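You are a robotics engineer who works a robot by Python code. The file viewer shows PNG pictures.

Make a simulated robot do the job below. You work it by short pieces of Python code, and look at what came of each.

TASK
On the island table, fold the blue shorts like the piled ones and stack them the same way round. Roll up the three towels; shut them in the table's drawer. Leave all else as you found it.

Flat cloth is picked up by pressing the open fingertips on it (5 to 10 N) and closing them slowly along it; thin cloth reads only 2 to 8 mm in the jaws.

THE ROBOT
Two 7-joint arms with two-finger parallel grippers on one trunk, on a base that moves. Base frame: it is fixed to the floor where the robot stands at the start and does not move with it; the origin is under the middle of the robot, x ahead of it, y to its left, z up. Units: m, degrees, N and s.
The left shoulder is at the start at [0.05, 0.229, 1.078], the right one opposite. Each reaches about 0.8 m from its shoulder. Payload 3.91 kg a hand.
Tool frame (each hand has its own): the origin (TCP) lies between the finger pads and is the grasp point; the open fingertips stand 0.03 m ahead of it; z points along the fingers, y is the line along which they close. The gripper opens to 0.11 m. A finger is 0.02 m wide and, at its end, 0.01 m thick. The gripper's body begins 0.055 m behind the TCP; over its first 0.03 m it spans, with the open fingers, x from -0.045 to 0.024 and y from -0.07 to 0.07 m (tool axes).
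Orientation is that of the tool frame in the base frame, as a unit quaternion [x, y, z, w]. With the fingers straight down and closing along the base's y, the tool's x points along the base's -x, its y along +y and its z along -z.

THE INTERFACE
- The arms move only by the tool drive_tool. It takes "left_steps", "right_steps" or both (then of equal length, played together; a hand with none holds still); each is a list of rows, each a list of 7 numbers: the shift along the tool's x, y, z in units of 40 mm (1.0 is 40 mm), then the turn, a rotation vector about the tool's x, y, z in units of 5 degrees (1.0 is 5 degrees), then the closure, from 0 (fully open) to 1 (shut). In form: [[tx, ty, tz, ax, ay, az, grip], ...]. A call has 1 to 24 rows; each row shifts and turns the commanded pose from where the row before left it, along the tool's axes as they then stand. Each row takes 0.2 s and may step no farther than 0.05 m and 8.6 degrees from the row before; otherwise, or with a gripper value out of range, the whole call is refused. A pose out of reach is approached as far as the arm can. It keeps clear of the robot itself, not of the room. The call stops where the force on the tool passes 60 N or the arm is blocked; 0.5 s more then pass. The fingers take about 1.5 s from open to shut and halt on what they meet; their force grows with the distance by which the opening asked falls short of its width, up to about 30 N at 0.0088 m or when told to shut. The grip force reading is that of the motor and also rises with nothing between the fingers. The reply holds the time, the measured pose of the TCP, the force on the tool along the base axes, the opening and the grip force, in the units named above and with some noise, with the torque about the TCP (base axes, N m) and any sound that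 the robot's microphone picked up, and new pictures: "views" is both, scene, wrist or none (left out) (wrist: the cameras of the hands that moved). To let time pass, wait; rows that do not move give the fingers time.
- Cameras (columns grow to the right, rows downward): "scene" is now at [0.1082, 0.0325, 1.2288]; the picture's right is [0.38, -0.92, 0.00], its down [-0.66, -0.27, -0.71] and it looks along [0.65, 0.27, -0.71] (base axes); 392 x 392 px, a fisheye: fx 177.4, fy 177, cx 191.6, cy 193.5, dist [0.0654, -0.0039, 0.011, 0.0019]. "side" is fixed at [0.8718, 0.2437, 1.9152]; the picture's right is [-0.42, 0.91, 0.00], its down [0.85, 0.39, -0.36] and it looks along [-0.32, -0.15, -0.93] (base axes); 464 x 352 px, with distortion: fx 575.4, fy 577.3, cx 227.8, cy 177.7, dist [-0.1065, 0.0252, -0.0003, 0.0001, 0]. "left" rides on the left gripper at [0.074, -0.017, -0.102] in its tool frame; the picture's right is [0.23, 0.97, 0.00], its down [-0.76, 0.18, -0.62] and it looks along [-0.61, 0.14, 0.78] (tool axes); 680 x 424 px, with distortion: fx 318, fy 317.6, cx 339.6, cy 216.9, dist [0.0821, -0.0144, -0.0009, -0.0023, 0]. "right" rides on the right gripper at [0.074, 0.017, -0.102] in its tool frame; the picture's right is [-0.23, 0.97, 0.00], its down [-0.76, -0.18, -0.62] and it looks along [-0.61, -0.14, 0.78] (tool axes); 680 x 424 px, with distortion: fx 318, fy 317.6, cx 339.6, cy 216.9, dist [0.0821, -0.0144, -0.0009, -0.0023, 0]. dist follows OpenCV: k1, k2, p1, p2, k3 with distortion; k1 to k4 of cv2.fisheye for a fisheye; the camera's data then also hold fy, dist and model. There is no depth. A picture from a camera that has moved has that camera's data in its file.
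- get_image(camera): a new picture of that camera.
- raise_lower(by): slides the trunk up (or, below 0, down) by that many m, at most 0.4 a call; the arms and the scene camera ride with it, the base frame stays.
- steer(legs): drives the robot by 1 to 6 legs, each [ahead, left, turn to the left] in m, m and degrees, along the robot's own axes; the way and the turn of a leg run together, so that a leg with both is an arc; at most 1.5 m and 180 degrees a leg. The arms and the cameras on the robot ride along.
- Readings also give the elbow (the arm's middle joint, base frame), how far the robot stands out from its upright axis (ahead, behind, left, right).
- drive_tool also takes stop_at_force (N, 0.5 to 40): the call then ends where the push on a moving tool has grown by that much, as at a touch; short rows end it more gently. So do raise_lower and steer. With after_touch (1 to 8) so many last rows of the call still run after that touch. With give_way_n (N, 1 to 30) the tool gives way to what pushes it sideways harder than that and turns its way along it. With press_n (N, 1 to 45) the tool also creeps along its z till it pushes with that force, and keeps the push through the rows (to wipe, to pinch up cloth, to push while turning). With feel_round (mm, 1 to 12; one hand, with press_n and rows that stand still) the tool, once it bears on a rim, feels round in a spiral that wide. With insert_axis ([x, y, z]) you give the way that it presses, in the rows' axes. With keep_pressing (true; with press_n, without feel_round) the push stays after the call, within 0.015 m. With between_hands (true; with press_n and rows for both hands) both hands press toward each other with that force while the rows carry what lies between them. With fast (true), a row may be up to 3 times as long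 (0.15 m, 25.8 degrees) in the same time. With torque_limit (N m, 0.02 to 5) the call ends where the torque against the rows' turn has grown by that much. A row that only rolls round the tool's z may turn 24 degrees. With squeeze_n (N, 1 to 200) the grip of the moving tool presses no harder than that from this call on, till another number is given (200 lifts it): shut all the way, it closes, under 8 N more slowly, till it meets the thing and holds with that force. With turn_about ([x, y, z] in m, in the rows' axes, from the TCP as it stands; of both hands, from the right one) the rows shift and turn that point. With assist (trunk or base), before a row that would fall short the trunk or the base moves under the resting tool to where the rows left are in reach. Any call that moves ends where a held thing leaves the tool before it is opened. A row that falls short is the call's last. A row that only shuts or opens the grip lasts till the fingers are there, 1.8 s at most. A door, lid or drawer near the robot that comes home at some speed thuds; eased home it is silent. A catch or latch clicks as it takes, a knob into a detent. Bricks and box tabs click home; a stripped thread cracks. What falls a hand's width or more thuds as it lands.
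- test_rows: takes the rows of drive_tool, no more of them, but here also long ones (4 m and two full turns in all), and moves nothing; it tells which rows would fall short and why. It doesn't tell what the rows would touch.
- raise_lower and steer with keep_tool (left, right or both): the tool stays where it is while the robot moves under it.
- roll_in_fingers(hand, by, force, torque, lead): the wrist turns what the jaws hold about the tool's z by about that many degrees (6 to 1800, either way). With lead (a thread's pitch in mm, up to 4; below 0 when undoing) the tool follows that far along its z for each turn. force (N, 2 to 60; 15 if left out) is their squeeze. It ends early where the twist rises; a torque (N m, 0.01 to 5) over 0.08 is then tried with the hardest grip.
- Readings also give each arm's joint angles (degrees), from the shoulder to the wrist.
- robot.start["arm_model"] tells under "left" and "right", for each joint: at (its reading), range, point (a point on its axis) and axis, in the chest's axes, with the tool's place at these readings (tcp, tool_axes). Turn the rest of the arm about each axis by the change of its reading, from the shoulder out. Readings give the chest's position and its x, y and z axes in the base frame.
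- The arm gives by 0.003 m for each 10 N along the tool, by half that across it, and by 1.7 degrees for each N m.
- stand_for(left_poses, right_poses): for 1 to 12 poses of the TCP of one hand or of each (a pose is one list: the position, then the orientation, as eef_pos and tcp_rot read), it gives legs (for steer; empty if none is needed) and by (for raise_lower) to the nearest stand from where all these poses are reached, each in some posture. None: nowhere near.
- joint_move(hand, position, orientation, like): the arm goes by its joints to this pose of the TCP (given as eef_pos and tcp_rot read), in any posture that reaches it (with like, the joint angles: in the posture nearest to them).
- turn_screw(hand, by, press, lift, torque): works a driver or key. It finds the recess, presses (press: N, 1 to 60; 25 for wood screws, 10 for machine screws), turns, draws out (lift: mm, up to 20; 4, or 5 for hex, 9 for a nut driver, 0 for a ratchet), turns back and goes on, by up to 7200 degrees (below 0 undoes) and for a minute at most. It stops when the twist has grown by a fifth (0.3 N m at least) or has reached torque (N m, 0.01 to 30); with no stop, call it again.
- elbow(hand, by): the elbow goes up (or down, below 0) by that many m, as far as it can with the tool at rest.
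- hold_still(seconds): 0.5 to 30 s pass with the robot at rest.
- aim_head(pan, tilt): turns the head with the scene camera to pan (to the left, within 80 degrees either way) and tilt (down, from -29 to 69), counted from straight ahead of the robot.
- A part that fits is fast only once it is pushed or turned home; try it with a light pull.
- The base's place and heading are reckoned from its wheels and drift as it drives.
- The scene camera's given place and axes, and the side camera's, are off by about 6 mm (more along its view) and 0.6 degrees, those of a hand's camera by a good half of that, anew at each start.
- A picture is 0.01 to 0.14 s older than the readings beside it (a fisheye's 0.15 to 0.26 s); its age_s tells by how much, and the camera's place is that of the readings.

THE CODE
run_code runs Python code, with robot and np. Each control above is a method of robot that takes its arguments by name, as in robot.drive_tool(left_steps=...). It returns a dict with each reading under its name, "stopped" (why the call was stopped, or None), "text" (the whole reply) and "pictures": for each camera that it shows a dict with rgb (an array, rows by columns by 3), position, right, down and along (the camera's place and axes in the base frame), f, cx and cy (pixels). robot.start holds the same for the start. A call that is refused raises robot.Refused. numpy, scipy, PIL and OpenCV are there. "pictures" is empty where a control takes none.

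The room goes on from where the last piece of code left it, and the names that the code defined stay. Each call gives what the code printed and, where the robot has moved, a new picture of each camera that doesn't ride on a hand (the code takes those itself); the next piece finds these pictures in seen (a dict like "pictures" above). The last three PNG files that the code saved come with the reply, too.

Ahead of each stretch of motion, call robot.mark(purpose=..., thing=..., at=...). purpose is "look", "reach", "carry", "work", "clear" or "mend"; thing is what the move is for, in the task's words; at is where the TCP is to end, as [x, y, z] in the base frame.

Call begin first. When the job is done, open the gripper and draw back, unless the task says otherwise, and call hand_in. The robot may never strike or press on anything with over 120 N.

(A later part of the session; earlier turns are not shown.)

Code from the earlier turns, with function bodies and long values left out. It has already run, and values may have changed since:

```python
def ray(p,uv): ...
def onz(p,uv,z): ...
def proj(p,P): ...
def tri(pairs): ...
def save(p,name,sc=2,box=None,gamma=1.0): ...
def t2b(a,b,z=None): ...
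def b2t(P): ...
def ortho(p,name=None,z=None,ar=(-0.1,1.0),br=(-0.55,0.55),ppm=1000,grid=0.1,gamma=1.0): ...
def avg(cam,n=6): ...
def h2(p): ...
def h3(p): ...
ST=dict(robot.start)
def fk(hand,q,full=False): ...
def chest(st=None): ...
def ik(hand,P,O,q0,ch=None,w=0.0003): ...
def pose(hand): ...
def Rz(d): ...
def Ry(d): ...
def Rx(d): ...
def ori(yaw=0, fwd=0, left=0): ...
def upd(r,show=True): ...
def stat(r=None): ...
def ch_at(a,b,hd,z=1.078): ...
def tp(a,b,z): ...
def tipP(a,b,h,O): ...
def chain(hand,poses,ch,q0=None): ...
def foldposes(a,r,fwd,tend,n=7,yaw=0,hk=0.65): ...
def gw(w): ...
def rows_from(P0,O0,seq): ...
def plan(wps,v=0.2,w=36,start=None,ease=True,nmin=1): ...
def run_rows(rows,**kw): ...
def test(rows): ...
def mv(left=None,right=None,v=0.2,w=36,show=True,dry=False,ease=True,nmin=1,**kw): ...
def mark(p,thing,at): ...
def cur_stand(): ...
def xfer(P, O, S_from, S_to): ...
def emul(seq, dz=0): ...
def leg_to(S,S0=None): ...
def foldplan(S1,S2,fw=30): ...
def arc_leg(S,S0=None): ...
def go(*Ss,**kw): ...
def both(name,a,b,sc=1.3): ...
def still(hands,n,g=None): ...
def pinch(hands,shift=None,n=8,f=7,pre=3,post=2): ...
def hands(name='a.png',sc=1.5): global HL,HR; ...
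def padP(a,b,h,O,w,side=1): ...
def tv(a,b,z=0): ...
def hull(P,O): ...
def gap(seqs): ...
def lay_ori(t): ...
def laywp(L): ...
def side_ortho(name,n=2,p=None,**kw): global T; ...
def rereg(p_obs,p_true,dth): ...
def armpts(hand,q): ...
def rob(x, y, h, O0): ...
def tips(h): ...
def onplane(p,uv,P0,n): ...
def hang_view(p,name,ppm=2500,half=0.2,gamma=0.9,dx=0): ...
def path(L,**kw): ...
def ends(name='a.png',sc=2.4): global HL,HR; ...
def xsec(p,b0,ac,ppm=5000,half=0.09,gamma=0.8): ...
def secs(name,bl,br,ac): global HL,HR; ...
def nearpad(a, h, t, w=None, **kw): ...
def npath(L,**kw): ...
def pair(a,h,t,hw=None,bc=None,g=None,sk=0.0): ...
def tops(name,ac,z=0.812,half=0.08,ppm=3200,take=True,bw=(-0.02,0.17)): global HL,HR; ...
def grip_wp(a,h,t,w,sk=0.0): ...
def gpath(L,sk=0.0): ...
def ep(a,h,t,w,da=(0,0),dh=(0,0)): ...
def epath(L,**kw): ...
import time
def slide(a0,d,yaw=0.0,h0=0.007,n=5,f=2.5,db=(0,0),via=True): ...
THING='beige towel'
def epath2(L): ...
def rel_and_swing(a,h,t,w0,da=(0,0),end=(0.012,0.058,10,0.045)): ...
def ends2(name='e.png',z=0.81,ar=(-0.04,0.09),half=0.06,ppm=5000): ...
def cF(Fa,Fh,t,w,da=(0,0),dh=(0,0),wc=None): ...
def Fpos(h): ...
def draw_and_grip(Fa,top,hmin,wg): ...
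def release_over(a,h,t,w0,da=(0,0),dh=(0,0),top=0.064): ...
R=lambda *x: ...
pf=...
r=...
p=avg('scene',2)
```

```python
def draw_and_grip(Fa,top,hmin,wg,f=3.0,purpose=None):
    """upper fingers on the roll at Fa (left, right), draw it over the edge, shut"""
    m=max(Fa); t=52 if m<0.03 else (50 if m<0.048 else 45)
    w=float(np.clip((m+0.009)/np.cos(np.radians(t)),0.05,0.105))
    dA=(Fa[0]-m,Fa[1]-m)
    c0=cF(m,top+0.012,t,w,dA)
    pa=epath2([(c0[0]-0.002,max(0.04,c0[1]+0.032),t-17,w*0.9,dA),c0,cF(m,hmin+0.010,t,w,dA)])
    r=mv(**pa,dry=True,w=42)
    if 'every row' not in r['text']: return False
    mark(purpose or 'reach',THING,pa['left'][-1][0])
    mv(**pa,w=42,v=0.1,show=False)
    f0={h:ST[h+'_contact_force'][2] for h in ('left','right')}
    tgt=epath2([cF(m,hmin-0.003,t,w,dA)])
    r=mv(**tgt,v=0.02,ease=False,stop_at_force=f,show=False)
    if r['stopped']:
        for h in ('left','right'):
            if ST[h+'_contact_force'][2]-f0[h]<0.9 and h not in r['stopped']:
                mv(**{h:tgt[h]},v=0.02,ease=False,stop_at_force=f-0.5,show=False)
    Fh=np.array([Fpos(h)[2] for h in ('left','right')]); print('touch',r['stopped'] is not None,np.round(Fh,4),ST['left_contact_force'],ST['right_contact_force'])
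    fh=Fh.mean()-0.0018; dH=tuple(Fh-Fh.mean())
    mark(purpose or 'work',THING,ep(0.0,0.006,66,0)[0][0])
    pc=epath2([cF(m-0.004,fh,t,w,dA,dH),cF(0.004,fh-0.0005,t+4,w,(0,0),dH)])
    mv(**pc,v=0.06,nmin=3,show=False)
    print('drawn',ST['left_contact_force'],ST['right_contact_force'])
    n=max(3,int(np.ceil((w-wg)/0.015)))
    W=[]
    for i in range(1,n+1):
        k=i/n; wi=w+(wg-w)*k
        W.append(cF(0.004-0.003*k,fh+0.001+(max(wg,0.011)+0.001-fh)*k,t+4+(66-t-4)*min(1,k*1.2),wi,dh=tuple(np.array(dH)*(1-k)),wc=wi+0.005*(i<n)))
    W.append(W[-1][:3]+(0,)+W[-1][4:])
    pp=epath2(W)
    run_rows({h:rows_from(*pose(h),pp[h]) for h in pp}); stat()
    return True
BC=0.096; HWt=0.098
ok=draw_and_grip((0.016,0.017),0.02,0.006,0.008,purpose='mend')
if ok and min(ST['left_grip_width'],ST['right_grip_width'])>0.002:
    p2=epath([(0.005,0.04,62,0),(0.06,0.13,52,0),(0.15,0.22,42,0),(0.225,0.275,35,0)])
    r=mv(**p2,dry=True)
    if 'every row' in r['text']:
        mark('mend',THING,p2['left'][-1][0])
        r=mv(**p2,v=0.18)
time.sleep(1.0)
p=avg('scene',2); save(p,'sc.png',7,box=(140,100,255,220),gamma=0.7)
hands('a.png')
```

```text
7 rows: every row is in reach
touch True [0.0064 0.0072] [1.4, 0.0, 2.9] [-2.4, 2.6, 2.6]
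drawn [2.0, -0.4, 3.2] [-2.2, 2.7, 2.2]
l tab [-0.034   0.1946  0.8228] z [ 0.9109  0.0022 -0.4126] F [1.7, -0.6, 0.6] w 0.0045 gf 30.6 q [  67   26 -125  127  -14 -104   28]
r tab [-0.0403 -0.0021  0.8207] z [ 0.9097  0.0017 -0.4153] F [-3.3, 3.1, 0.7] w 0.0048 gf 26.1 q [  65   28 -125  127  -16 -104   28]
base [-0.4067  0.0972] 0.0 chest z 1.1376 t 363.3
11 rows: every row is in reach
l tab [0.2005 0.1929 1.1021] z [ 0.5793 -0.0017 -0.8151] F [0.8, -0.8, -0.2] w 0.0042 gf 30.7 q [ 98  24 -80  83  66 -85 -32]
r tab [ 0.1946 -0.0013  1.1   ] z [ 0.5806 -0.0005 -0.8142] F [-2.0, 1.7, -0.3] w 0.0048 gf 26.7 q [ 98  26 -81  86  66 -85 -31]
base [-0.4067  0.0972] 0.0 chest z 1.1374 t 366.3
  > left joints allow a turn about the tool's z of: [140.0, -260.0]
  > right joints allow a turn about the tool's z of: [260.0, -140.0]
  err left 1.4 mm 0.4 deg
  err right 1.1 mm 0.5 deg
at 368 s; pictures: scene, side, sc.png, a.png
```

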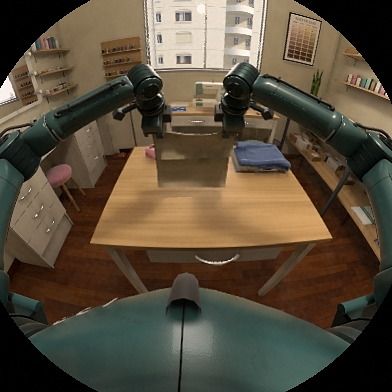

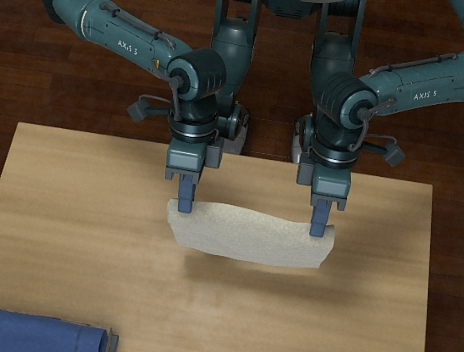

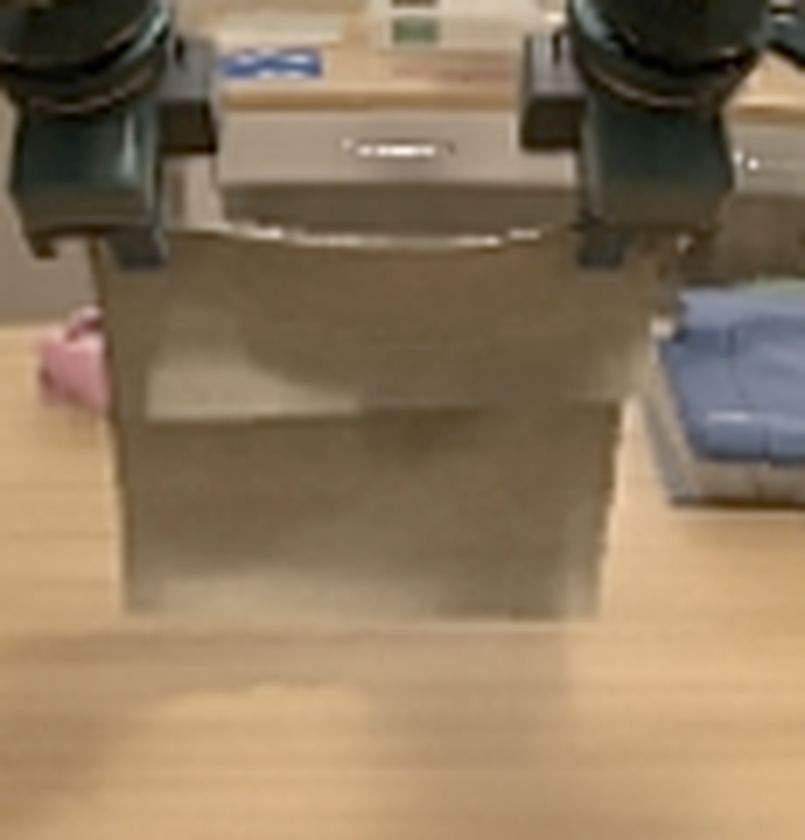

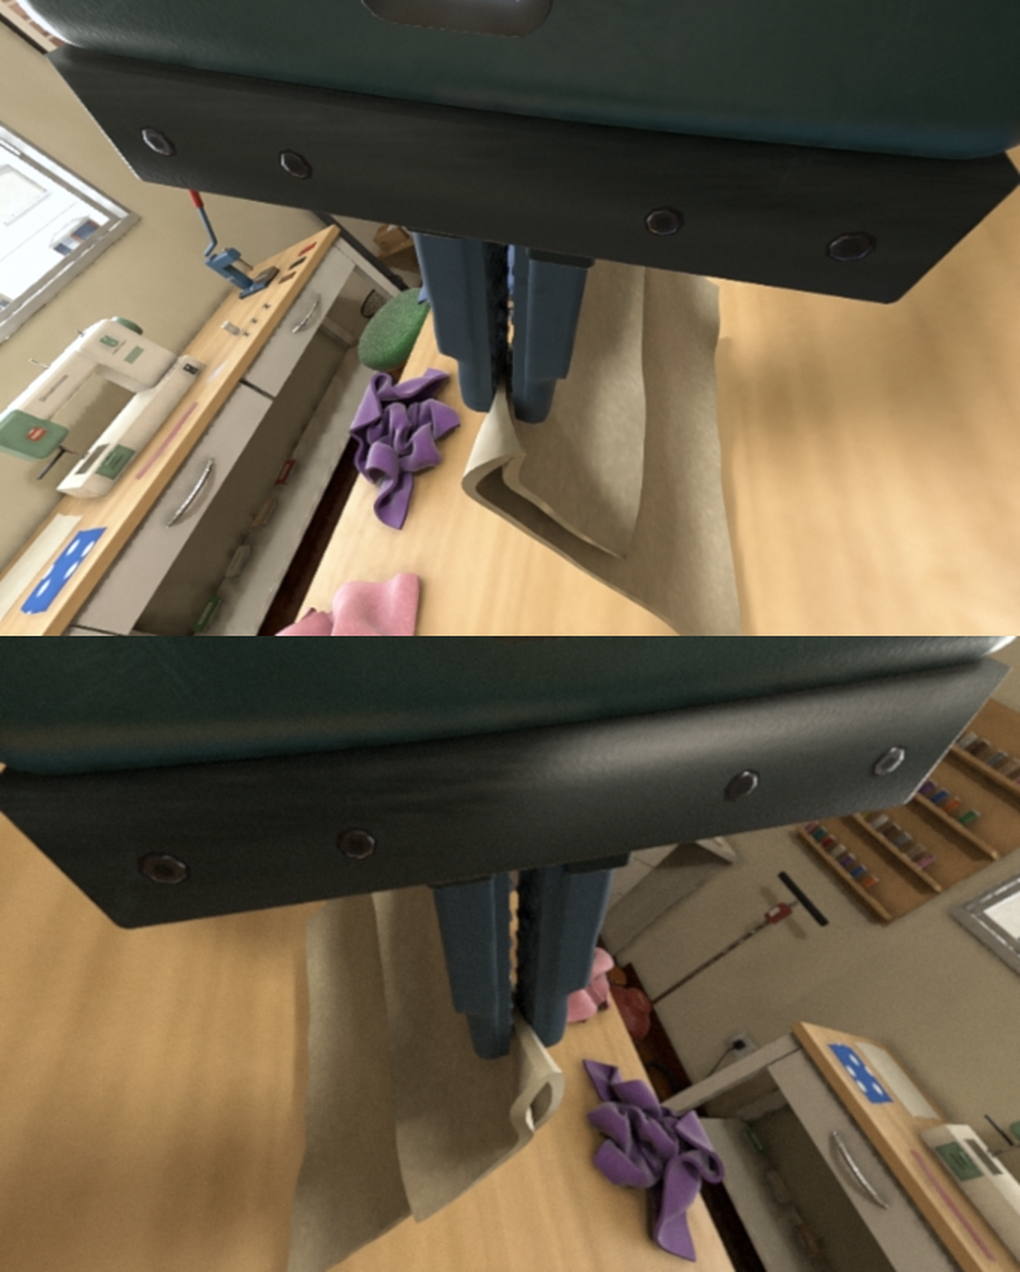

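```python
p3=epath([(0.208,0.215,35,0),(0.118,0.127,37,0),(0.04,0.05,40,0),(0.008,0.018,42,0)])
r=mv(**p3,dry=True,v=0.16)
if 'every row' in r['text']:
    mark('mend',THING,p3['left'][-1][0])
    r=mv(**p3,v=0.16,show=False)
    run_rows({h:[[0,0,0,0,0,0,gw(0.016)]] for h in ('left','right')})
    HWt=0.102
    p4=epath([(-0.006,0.034,40,0.018),(0.02,0.058,25,0.03),(0.09,0.055,6,0.04),(0.15,0.04,0,0.04)])
    mark('reach',THING,p4['left'][-1][0])
    r=mv(**p4,w=42)
pl=avg('left',2); pr=avg('right',2)
ortho(pl,'l.png',z=0.804,ar=(0.12,0.28),br=(0.08,0.28),ppm=4000,grid=0.01)
ortho(pr,'r.png',z=0.804,ar=(0.12,0.28),br=(-0.08,0.12),ppm=4000,grid=0.01)
side_ortho('s0.png',n=2,ar=(-0.08,0.28),br=(-0.1,0.27),ppm=2000,grid=0.02)
```

```text
12 rows: every row is in reach
l tab [0.1431 0.1978 0.8731] z [ 0.0024 -0.0032 -1.    ] F [-0.1, -0.8, 0.2] w 0.0406 gf 0.1 q [ 80  20 -87  71  81 -86 -40]
r tab [ 0.1372 -0.0054  0.8696] z [ 0.0016  0.0012 -1.    ] F [-0.2, -0.4, 0.0] w 0.041 gf 0.0 q [ 79  22 -86  73  80 -87 -39]
base [-0.4067  0.0972] 0.0 chest z 1.1366 t 375.0
  > left joints allow a turn about the tool's z of: [130.0, -210.0]
  > right joints allow a turn about the tool's z of: [210.0, -130.0]
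  err left 1.2 mm 0.3 deg
  err right 0.8 mm 0.4 deg
at 375 s; pictures: scene, side, l.png, r.png, s0.png
```

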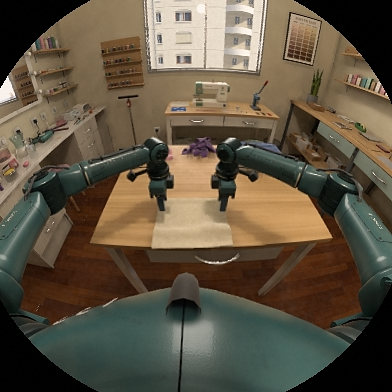

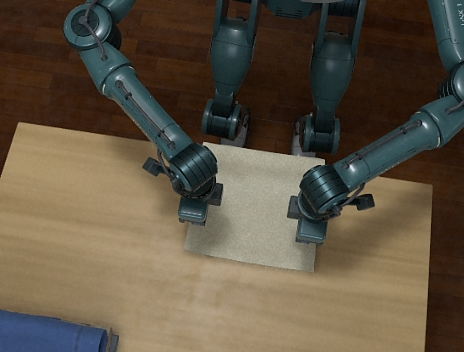

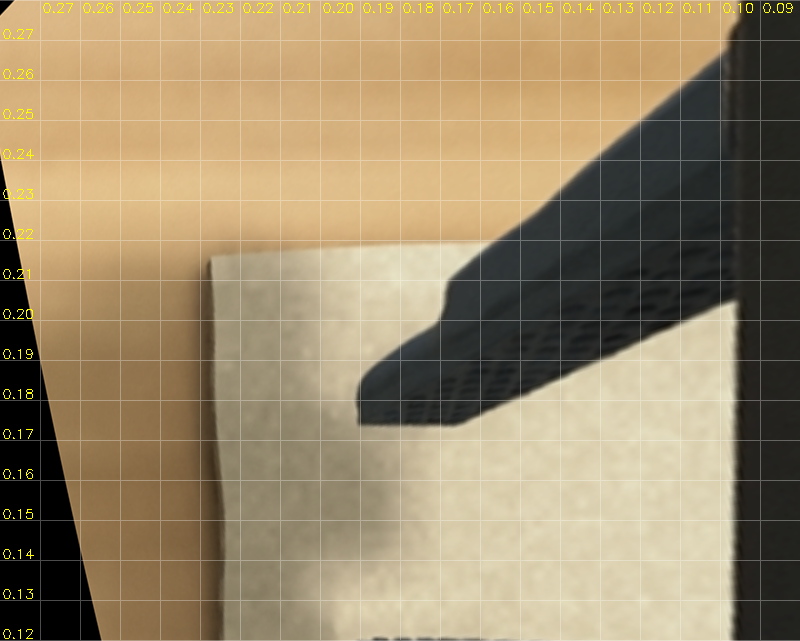

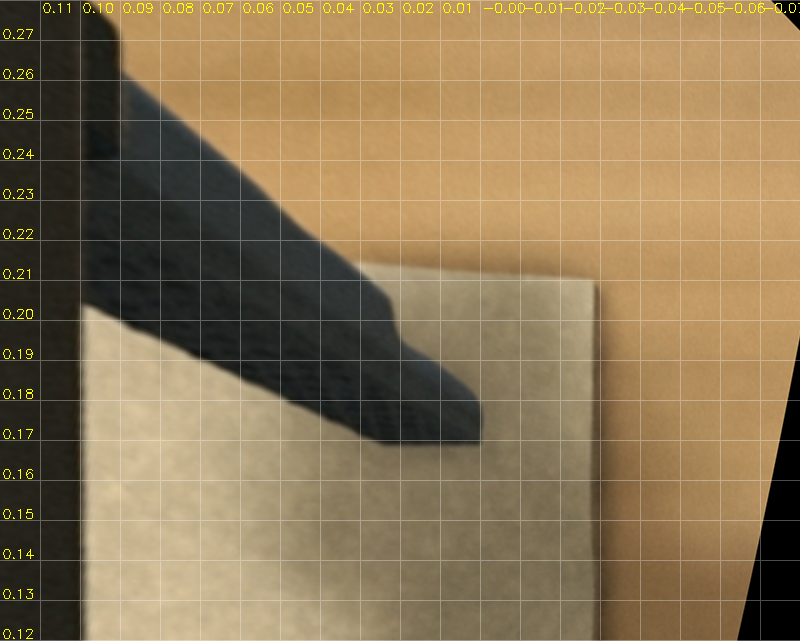

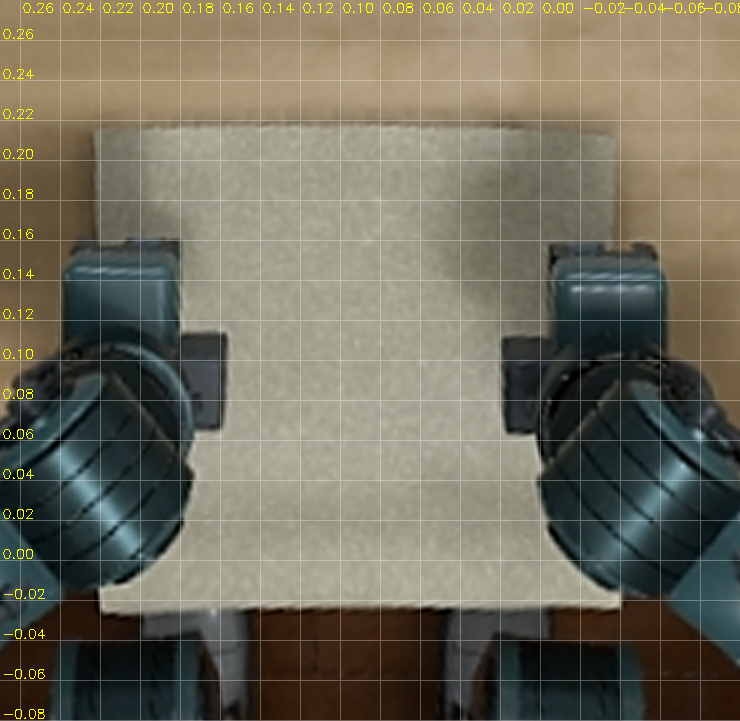

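```python
def hem_pinch(pl_,pr_,yaw=0.0,w=0.04):
    OL=ori(-90+yaw,0,0); OR=ori(90+yaw,0,0); g=gw(w)
    L=[(tipP(pl_[0]-0.004,pl_[1],0.024,OL),OL,g),(tipP(pl_[0],pl_[1],0.009,OL),OL,g)]
    R=[(tipP(pr_[0]-0.004,pr_[1],0.022,OR),OR,g),(tipP(pr_[0],pr_[1],0.006,OR),OR,g)]
    mark('reach',THING,L[-1][0])
    mv(left=L,right=R,v=0.1,show=False)
    mark('work',THING,L[-1][0])
    pinch(['left','right'])
    return min(ST['left_grip_width'],ST['right_grip_width'])>0.0015
ok=hem_pinch((0.1825,0.2025),(0.176,-0.005))
BC=0.0985; HWt=0.1035
da=(0,0.003)
if ok:
    p8=epath2([(0.19,0.05,3,0),(0.218,0.16,12,0,da),(0.255,0.26,24,0,da),(0.272,0.295,29,0,da)])
    r=mv(**p8,dry=True)
    if 'every row' in r['text']:
        mark('work',THING,p8['left'][-1][0])
        r=mv(**p8,v=0.15)
time.sleep(1.5)
p=avg('scene',2); save(p,'sc.png',7,box=(140,90,255,205),gamma=0.7)
s=avg('side',2); save(s,'sd.png',4,box=(120,190,360,330))
hands('a.png')
```

```text
l tab [0.1832 0.2032 0.8358] z [ 0.0056 -0.0008 -1.    ] F [-0.2, -1.3, 6.5] w 0.0061 gf 7.0 q [ 77  13 -87  52  80 -82 -50]
r tab [ 0.1766 -0.0051  0.8314] z [ 0.0056 -0.0009 -1.    ] F [-1.5, 0.1, 8.2] w 0.0061 gf 5.6 q [ 76  14 -87  55  79 -82 -48]
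base [-0.4067  0.0972] 0.0 chest z 1.1375 t 385.0
  > left_mean force: [-0.35, -1.11, 6.5]
  > right_mean force: [-0.49, 0.04, 6.52]
  > left joints allow a turn about the tool's z of: [120.0, -220.0]
  > right joints allow a turn about the tool's z of: [220.0, -120.0]
9 rows: every row is in reach
l tab [0.2516 0.2001 1.1185] z [ 0.4789  0.0038 -0.8778] F [0.5, -0.7, 0.1] w 0.0045 gf 30.4 q [101  14 -80  58  73 -86 -48]
r tab [ 0.2491 -0.0048  1.1157] z [ 0.4798 -0.0001 -0.8774] F [-1.7, 1.3, -0.6] w 0.0058 gf 5.0 q [101  16 -80  60  73 -85 -47]
base [-0.4067  0.0972] 0.0 chest z 1.137 t 388.4
  > left joints allow a turn about the tool's z of: [120.0, -260.0]
  > right joints allow a turn about the tool's z of: [260.0, -120.0]
  err left 5.1 mm 0.5 deg
  err right 5.7 mm 0.3 deg
at 389 s; pictures: scene, side, sc.png, sd.png, a.png
```

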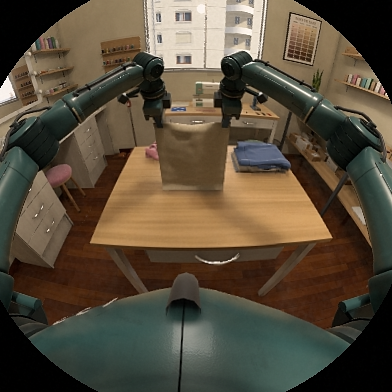

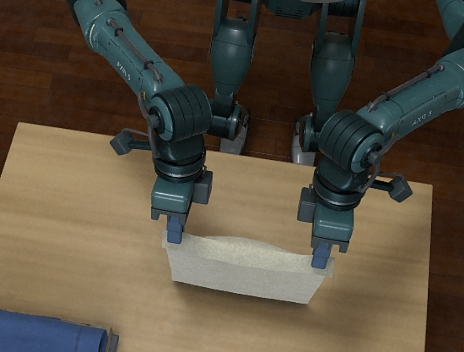

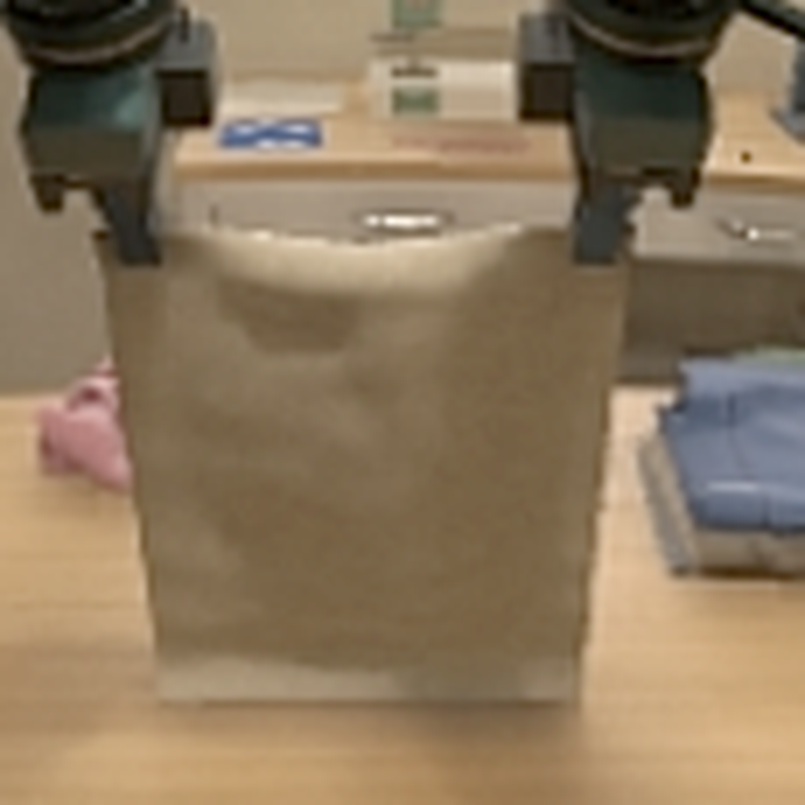

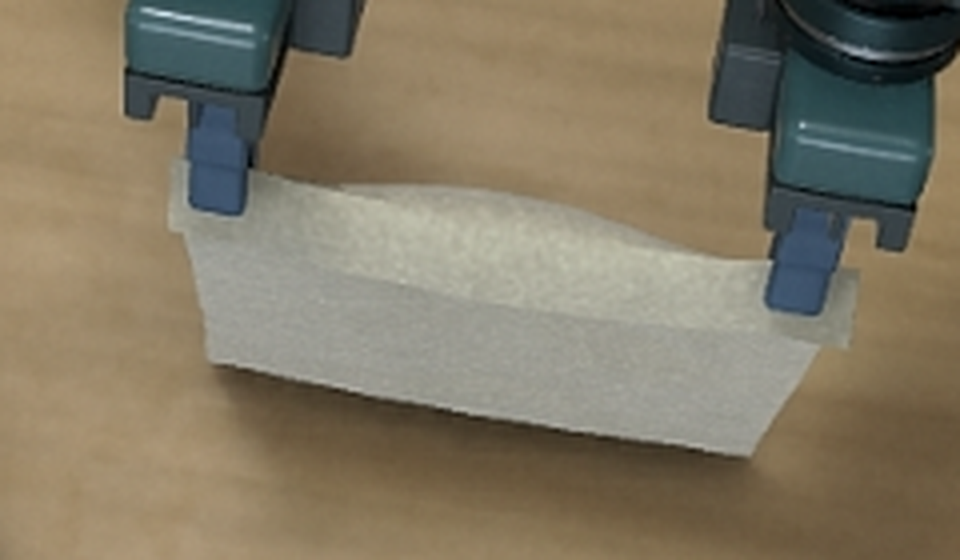

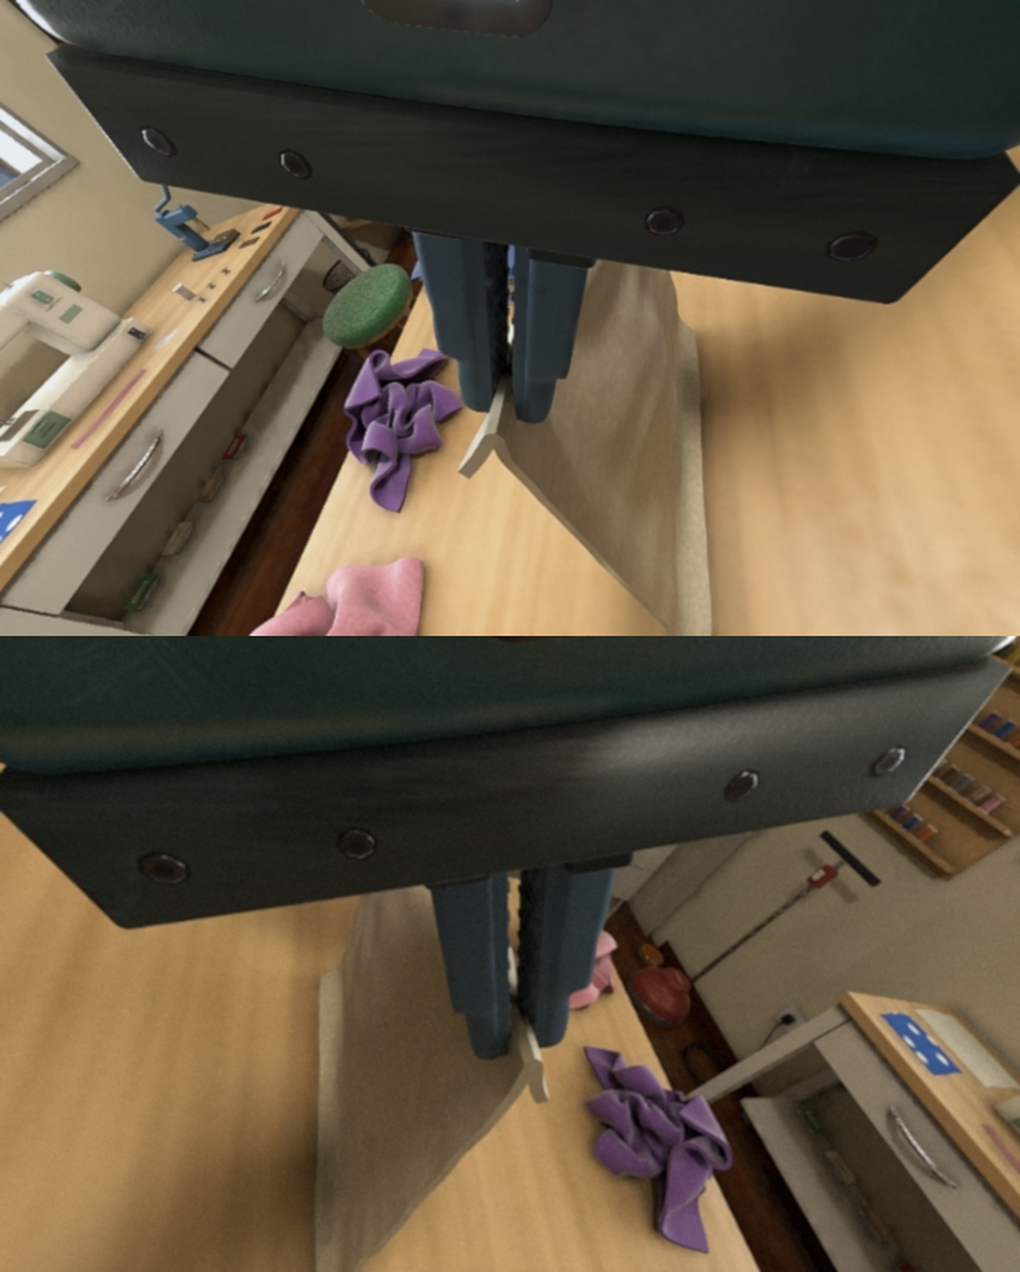

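```python
da=(0,0.004)
p9=epath2([(0.245,0.297,27,0,da),(0.215,0.262,22,0,da),(0.16,0.195,14,0,da),(0.085,0.112,-4,0,da),(0.020,0.051,-30,0,da),(0.003,0.036,-45,0,da),(0.016,0.029,-51,0,da),(0.028,0.0225,-50,0,da),(0.037,0.018,-47,0,da)])
r=mv(**p9,dry=True,v=0.14,w=32)
if 'every row' in r['text']:
    mark('work',THING,p9['left'][-1][0])
    pA={k:v[:6] for k,v in p9.items()}; pB={k:v[6:] for k,v in p9.items()}
    r=mv(**pA,v=0.14,show=False)
    r=mv(**pB,v=0.05)
hands('a.png')
p=avg('scene',2); save(p,'sc.png',8,box=(140,195,250,265),gamma=0.8)
side_ortho('s0.png',n=2,ar=(-0.08,0.30),br=(-0.1,0.27),ppm=2600,grid=0.02)
```

```text
19 rows: every row is in reach
l tab [0.0518 0.2024 0.8409] z [-0.7286  0.0022 -0.6849] F [-0.8, -1.0, 0.9] w 0.0042 gf 30.2 q [  76    8  -99   41  115 -112  -54]
r tab [ 0.0501 -0.0053  0.8376] z [-0.7302 -0.002  -0.6832] F [1.1, -1.8, 1.1] w 0.0054 gf 3.8 q [  76    8  -99   42  115 -111  -54]
base [-0.4067  0.0972] 0.0 chest z 1.137 t 394.8
  > left joints allow a turn about the tool's z of: [120.0, -240.0]
  > right joints allow a turn about the tool's z of: [240.0, -120.0]
  err left 0.9 mm 0.3 deg
  err right 1.0 mm 0.2 deg
at 395 s; pictures: scene, side, a.png, sc.png, s0.png
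```

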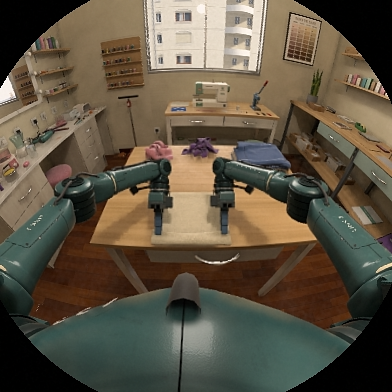

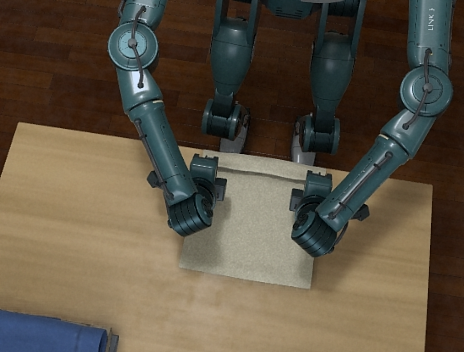

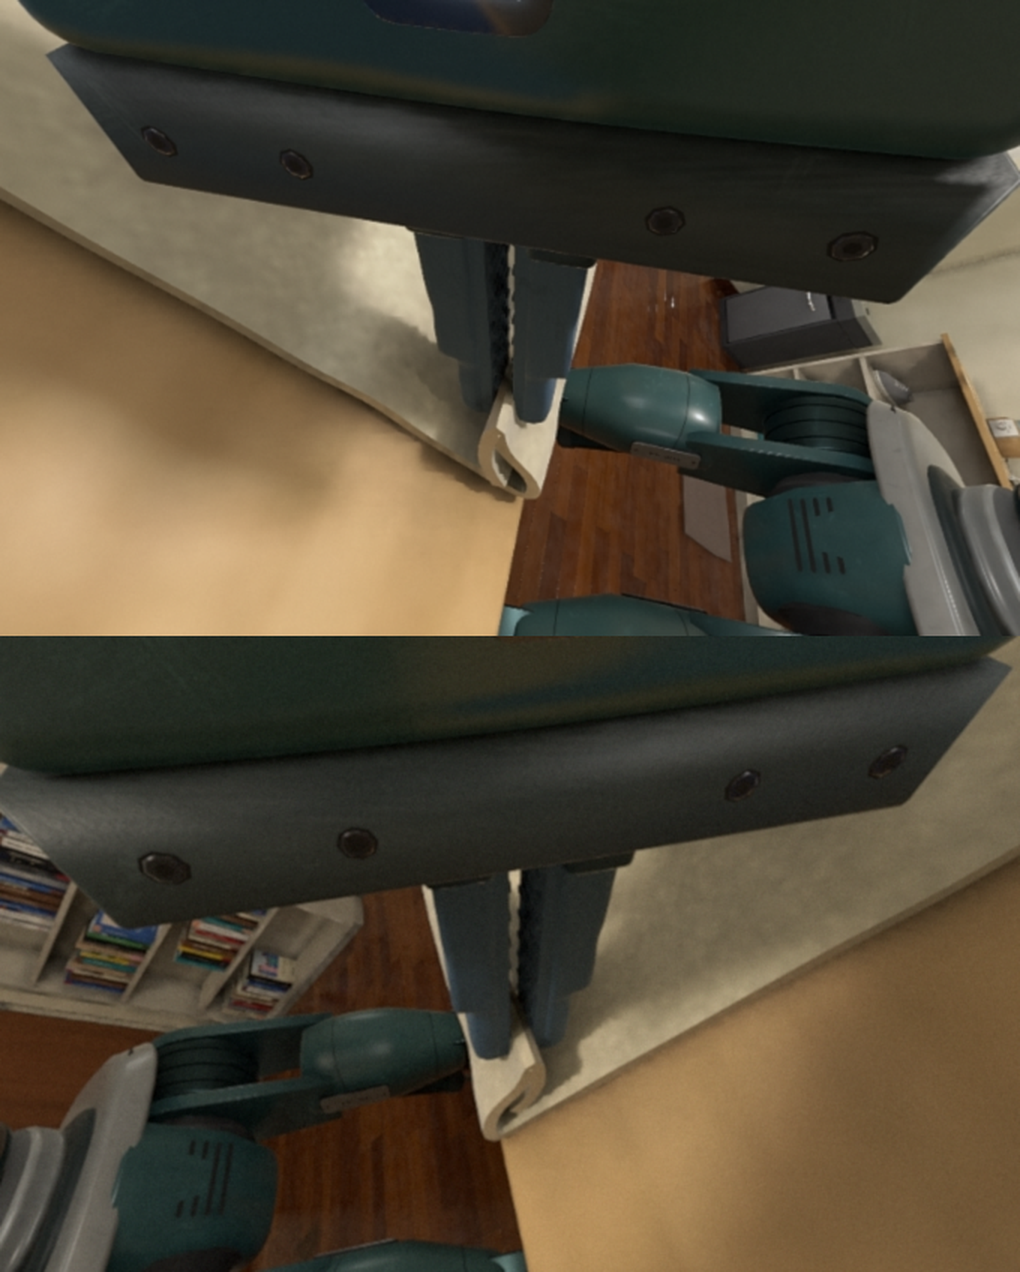

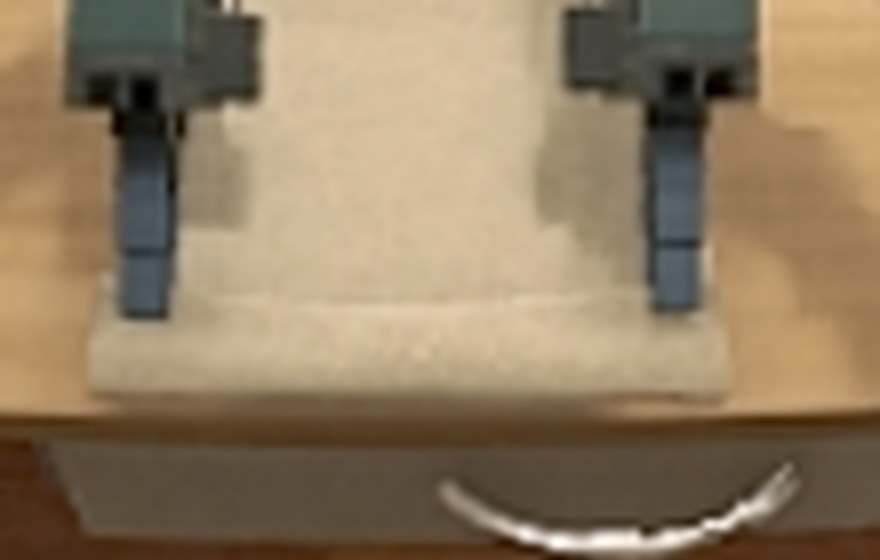

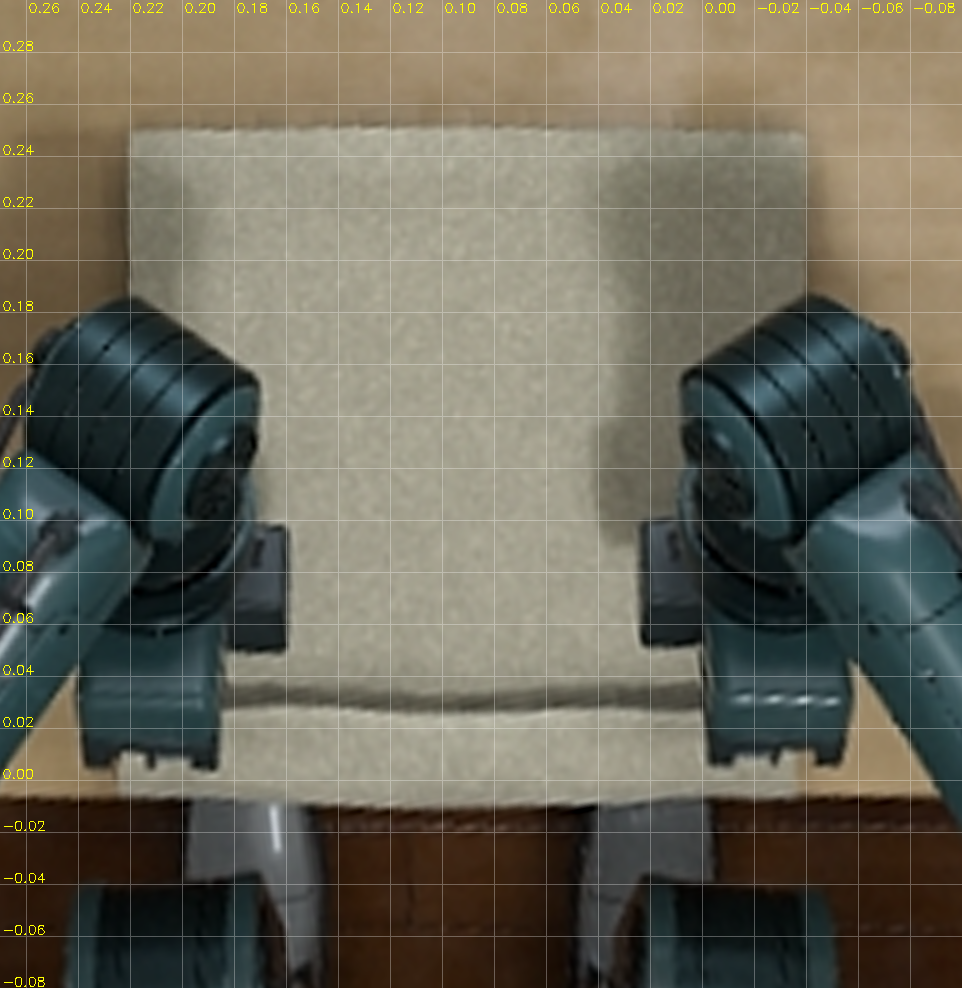

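```python
mark('clear',THING,ep(0.015,0.056,8,0.05)[0][0])
r=run_rows({h:[[0,0,0,0,0,0,gw(0.013)]] for h in ('left','right')})
pp=epath2([(0.048,0.032,-44,0.013,da),(0.042,0.050,-22,0.03,da),(0.015,0.056,8,0.055)])
r=mv(**pp,v=0.12,w=42)
hands('a.png')
side_ortho('s0.png',n=2,ar=(-0.08,0.30),br=(-0.1,0.27),ppm=2000,grid=0.02)
ends2()
```

```text
l tab [0.0045 0.2015 0.8873] z [ 0.1384  0.0001 -0.9904] F [0.4, -0.6, 0.1] w 0.0547 gf 0.0 q [  92   34 -104  115   78  -77   -8]
r tab [-0.0017 -0.0047  0.8866] z [ 0.1405  0.0034 -0.9901] F [-0.4, 0.0, 0.1] w 0.055 gf 0.2 q [  91   35 -103  116   77  -77   -6]
base [-0.4067  0.0972] 0.0 chest z 1.1367 t 402.0
  > left joints allow a turn about the tool's z of: [160.0, -180.0]
  > right joints allow a turn about the tool's z of: [180.0, -160.0]
  err left 0.6 mm 0.2 deg
  err right 0.9 mm 0.4 deg
at 402 s; pictures: scene, side, a.png, s0.png, e.png
```

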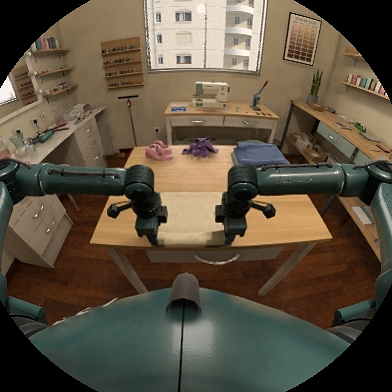

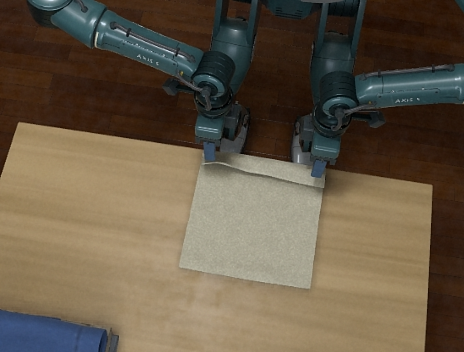

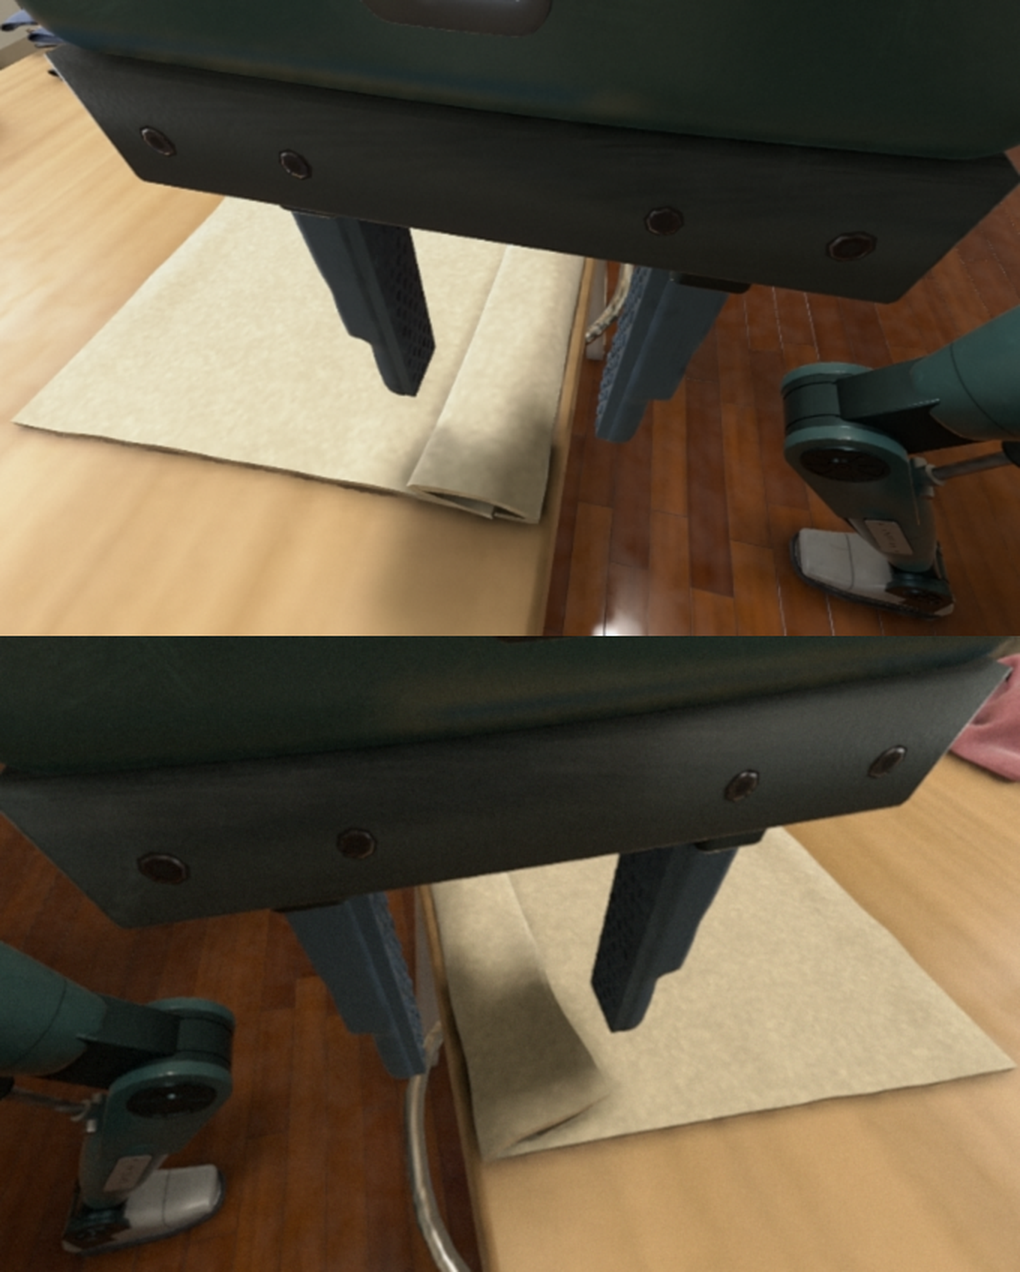

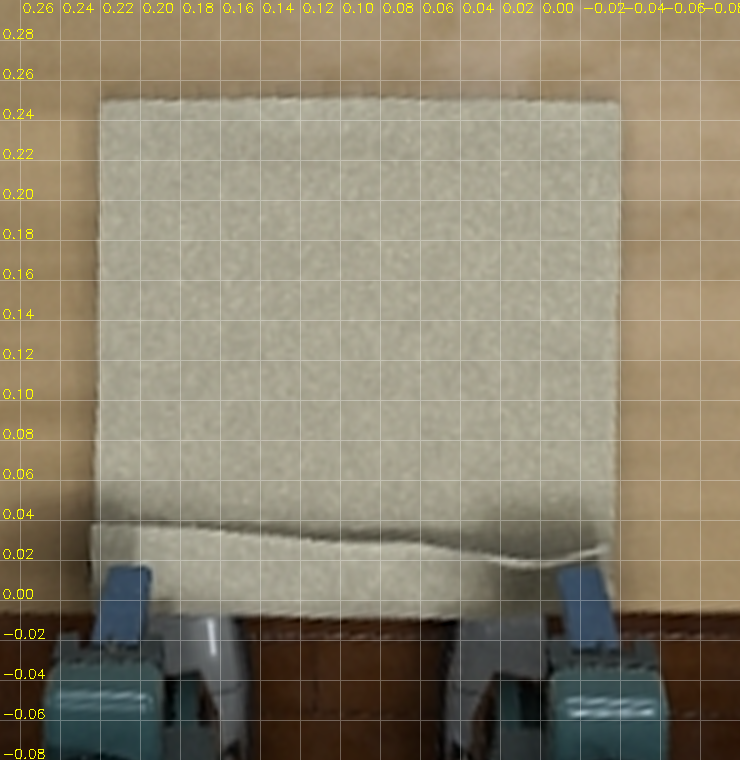

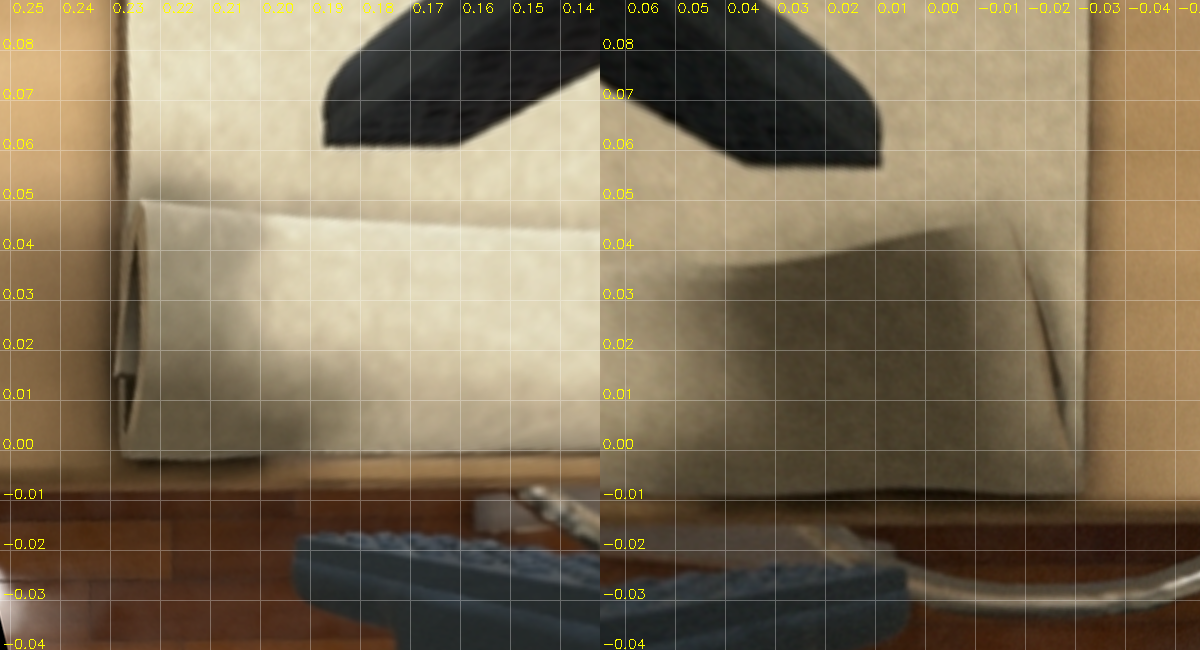

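```python
time.sleep(1.5)
hands('a.png')
s=avg('side',3); save(s,'sd.png',6,box=(180,130,345,215))
p=avg('scene',2); save(p,'sc.png',8,box=(140,195,250,265),gamma=0.8)
print(ST['clock'])
```

```text
402.0
at 402 s; pictures: a.png, sd.png, sc.png
```

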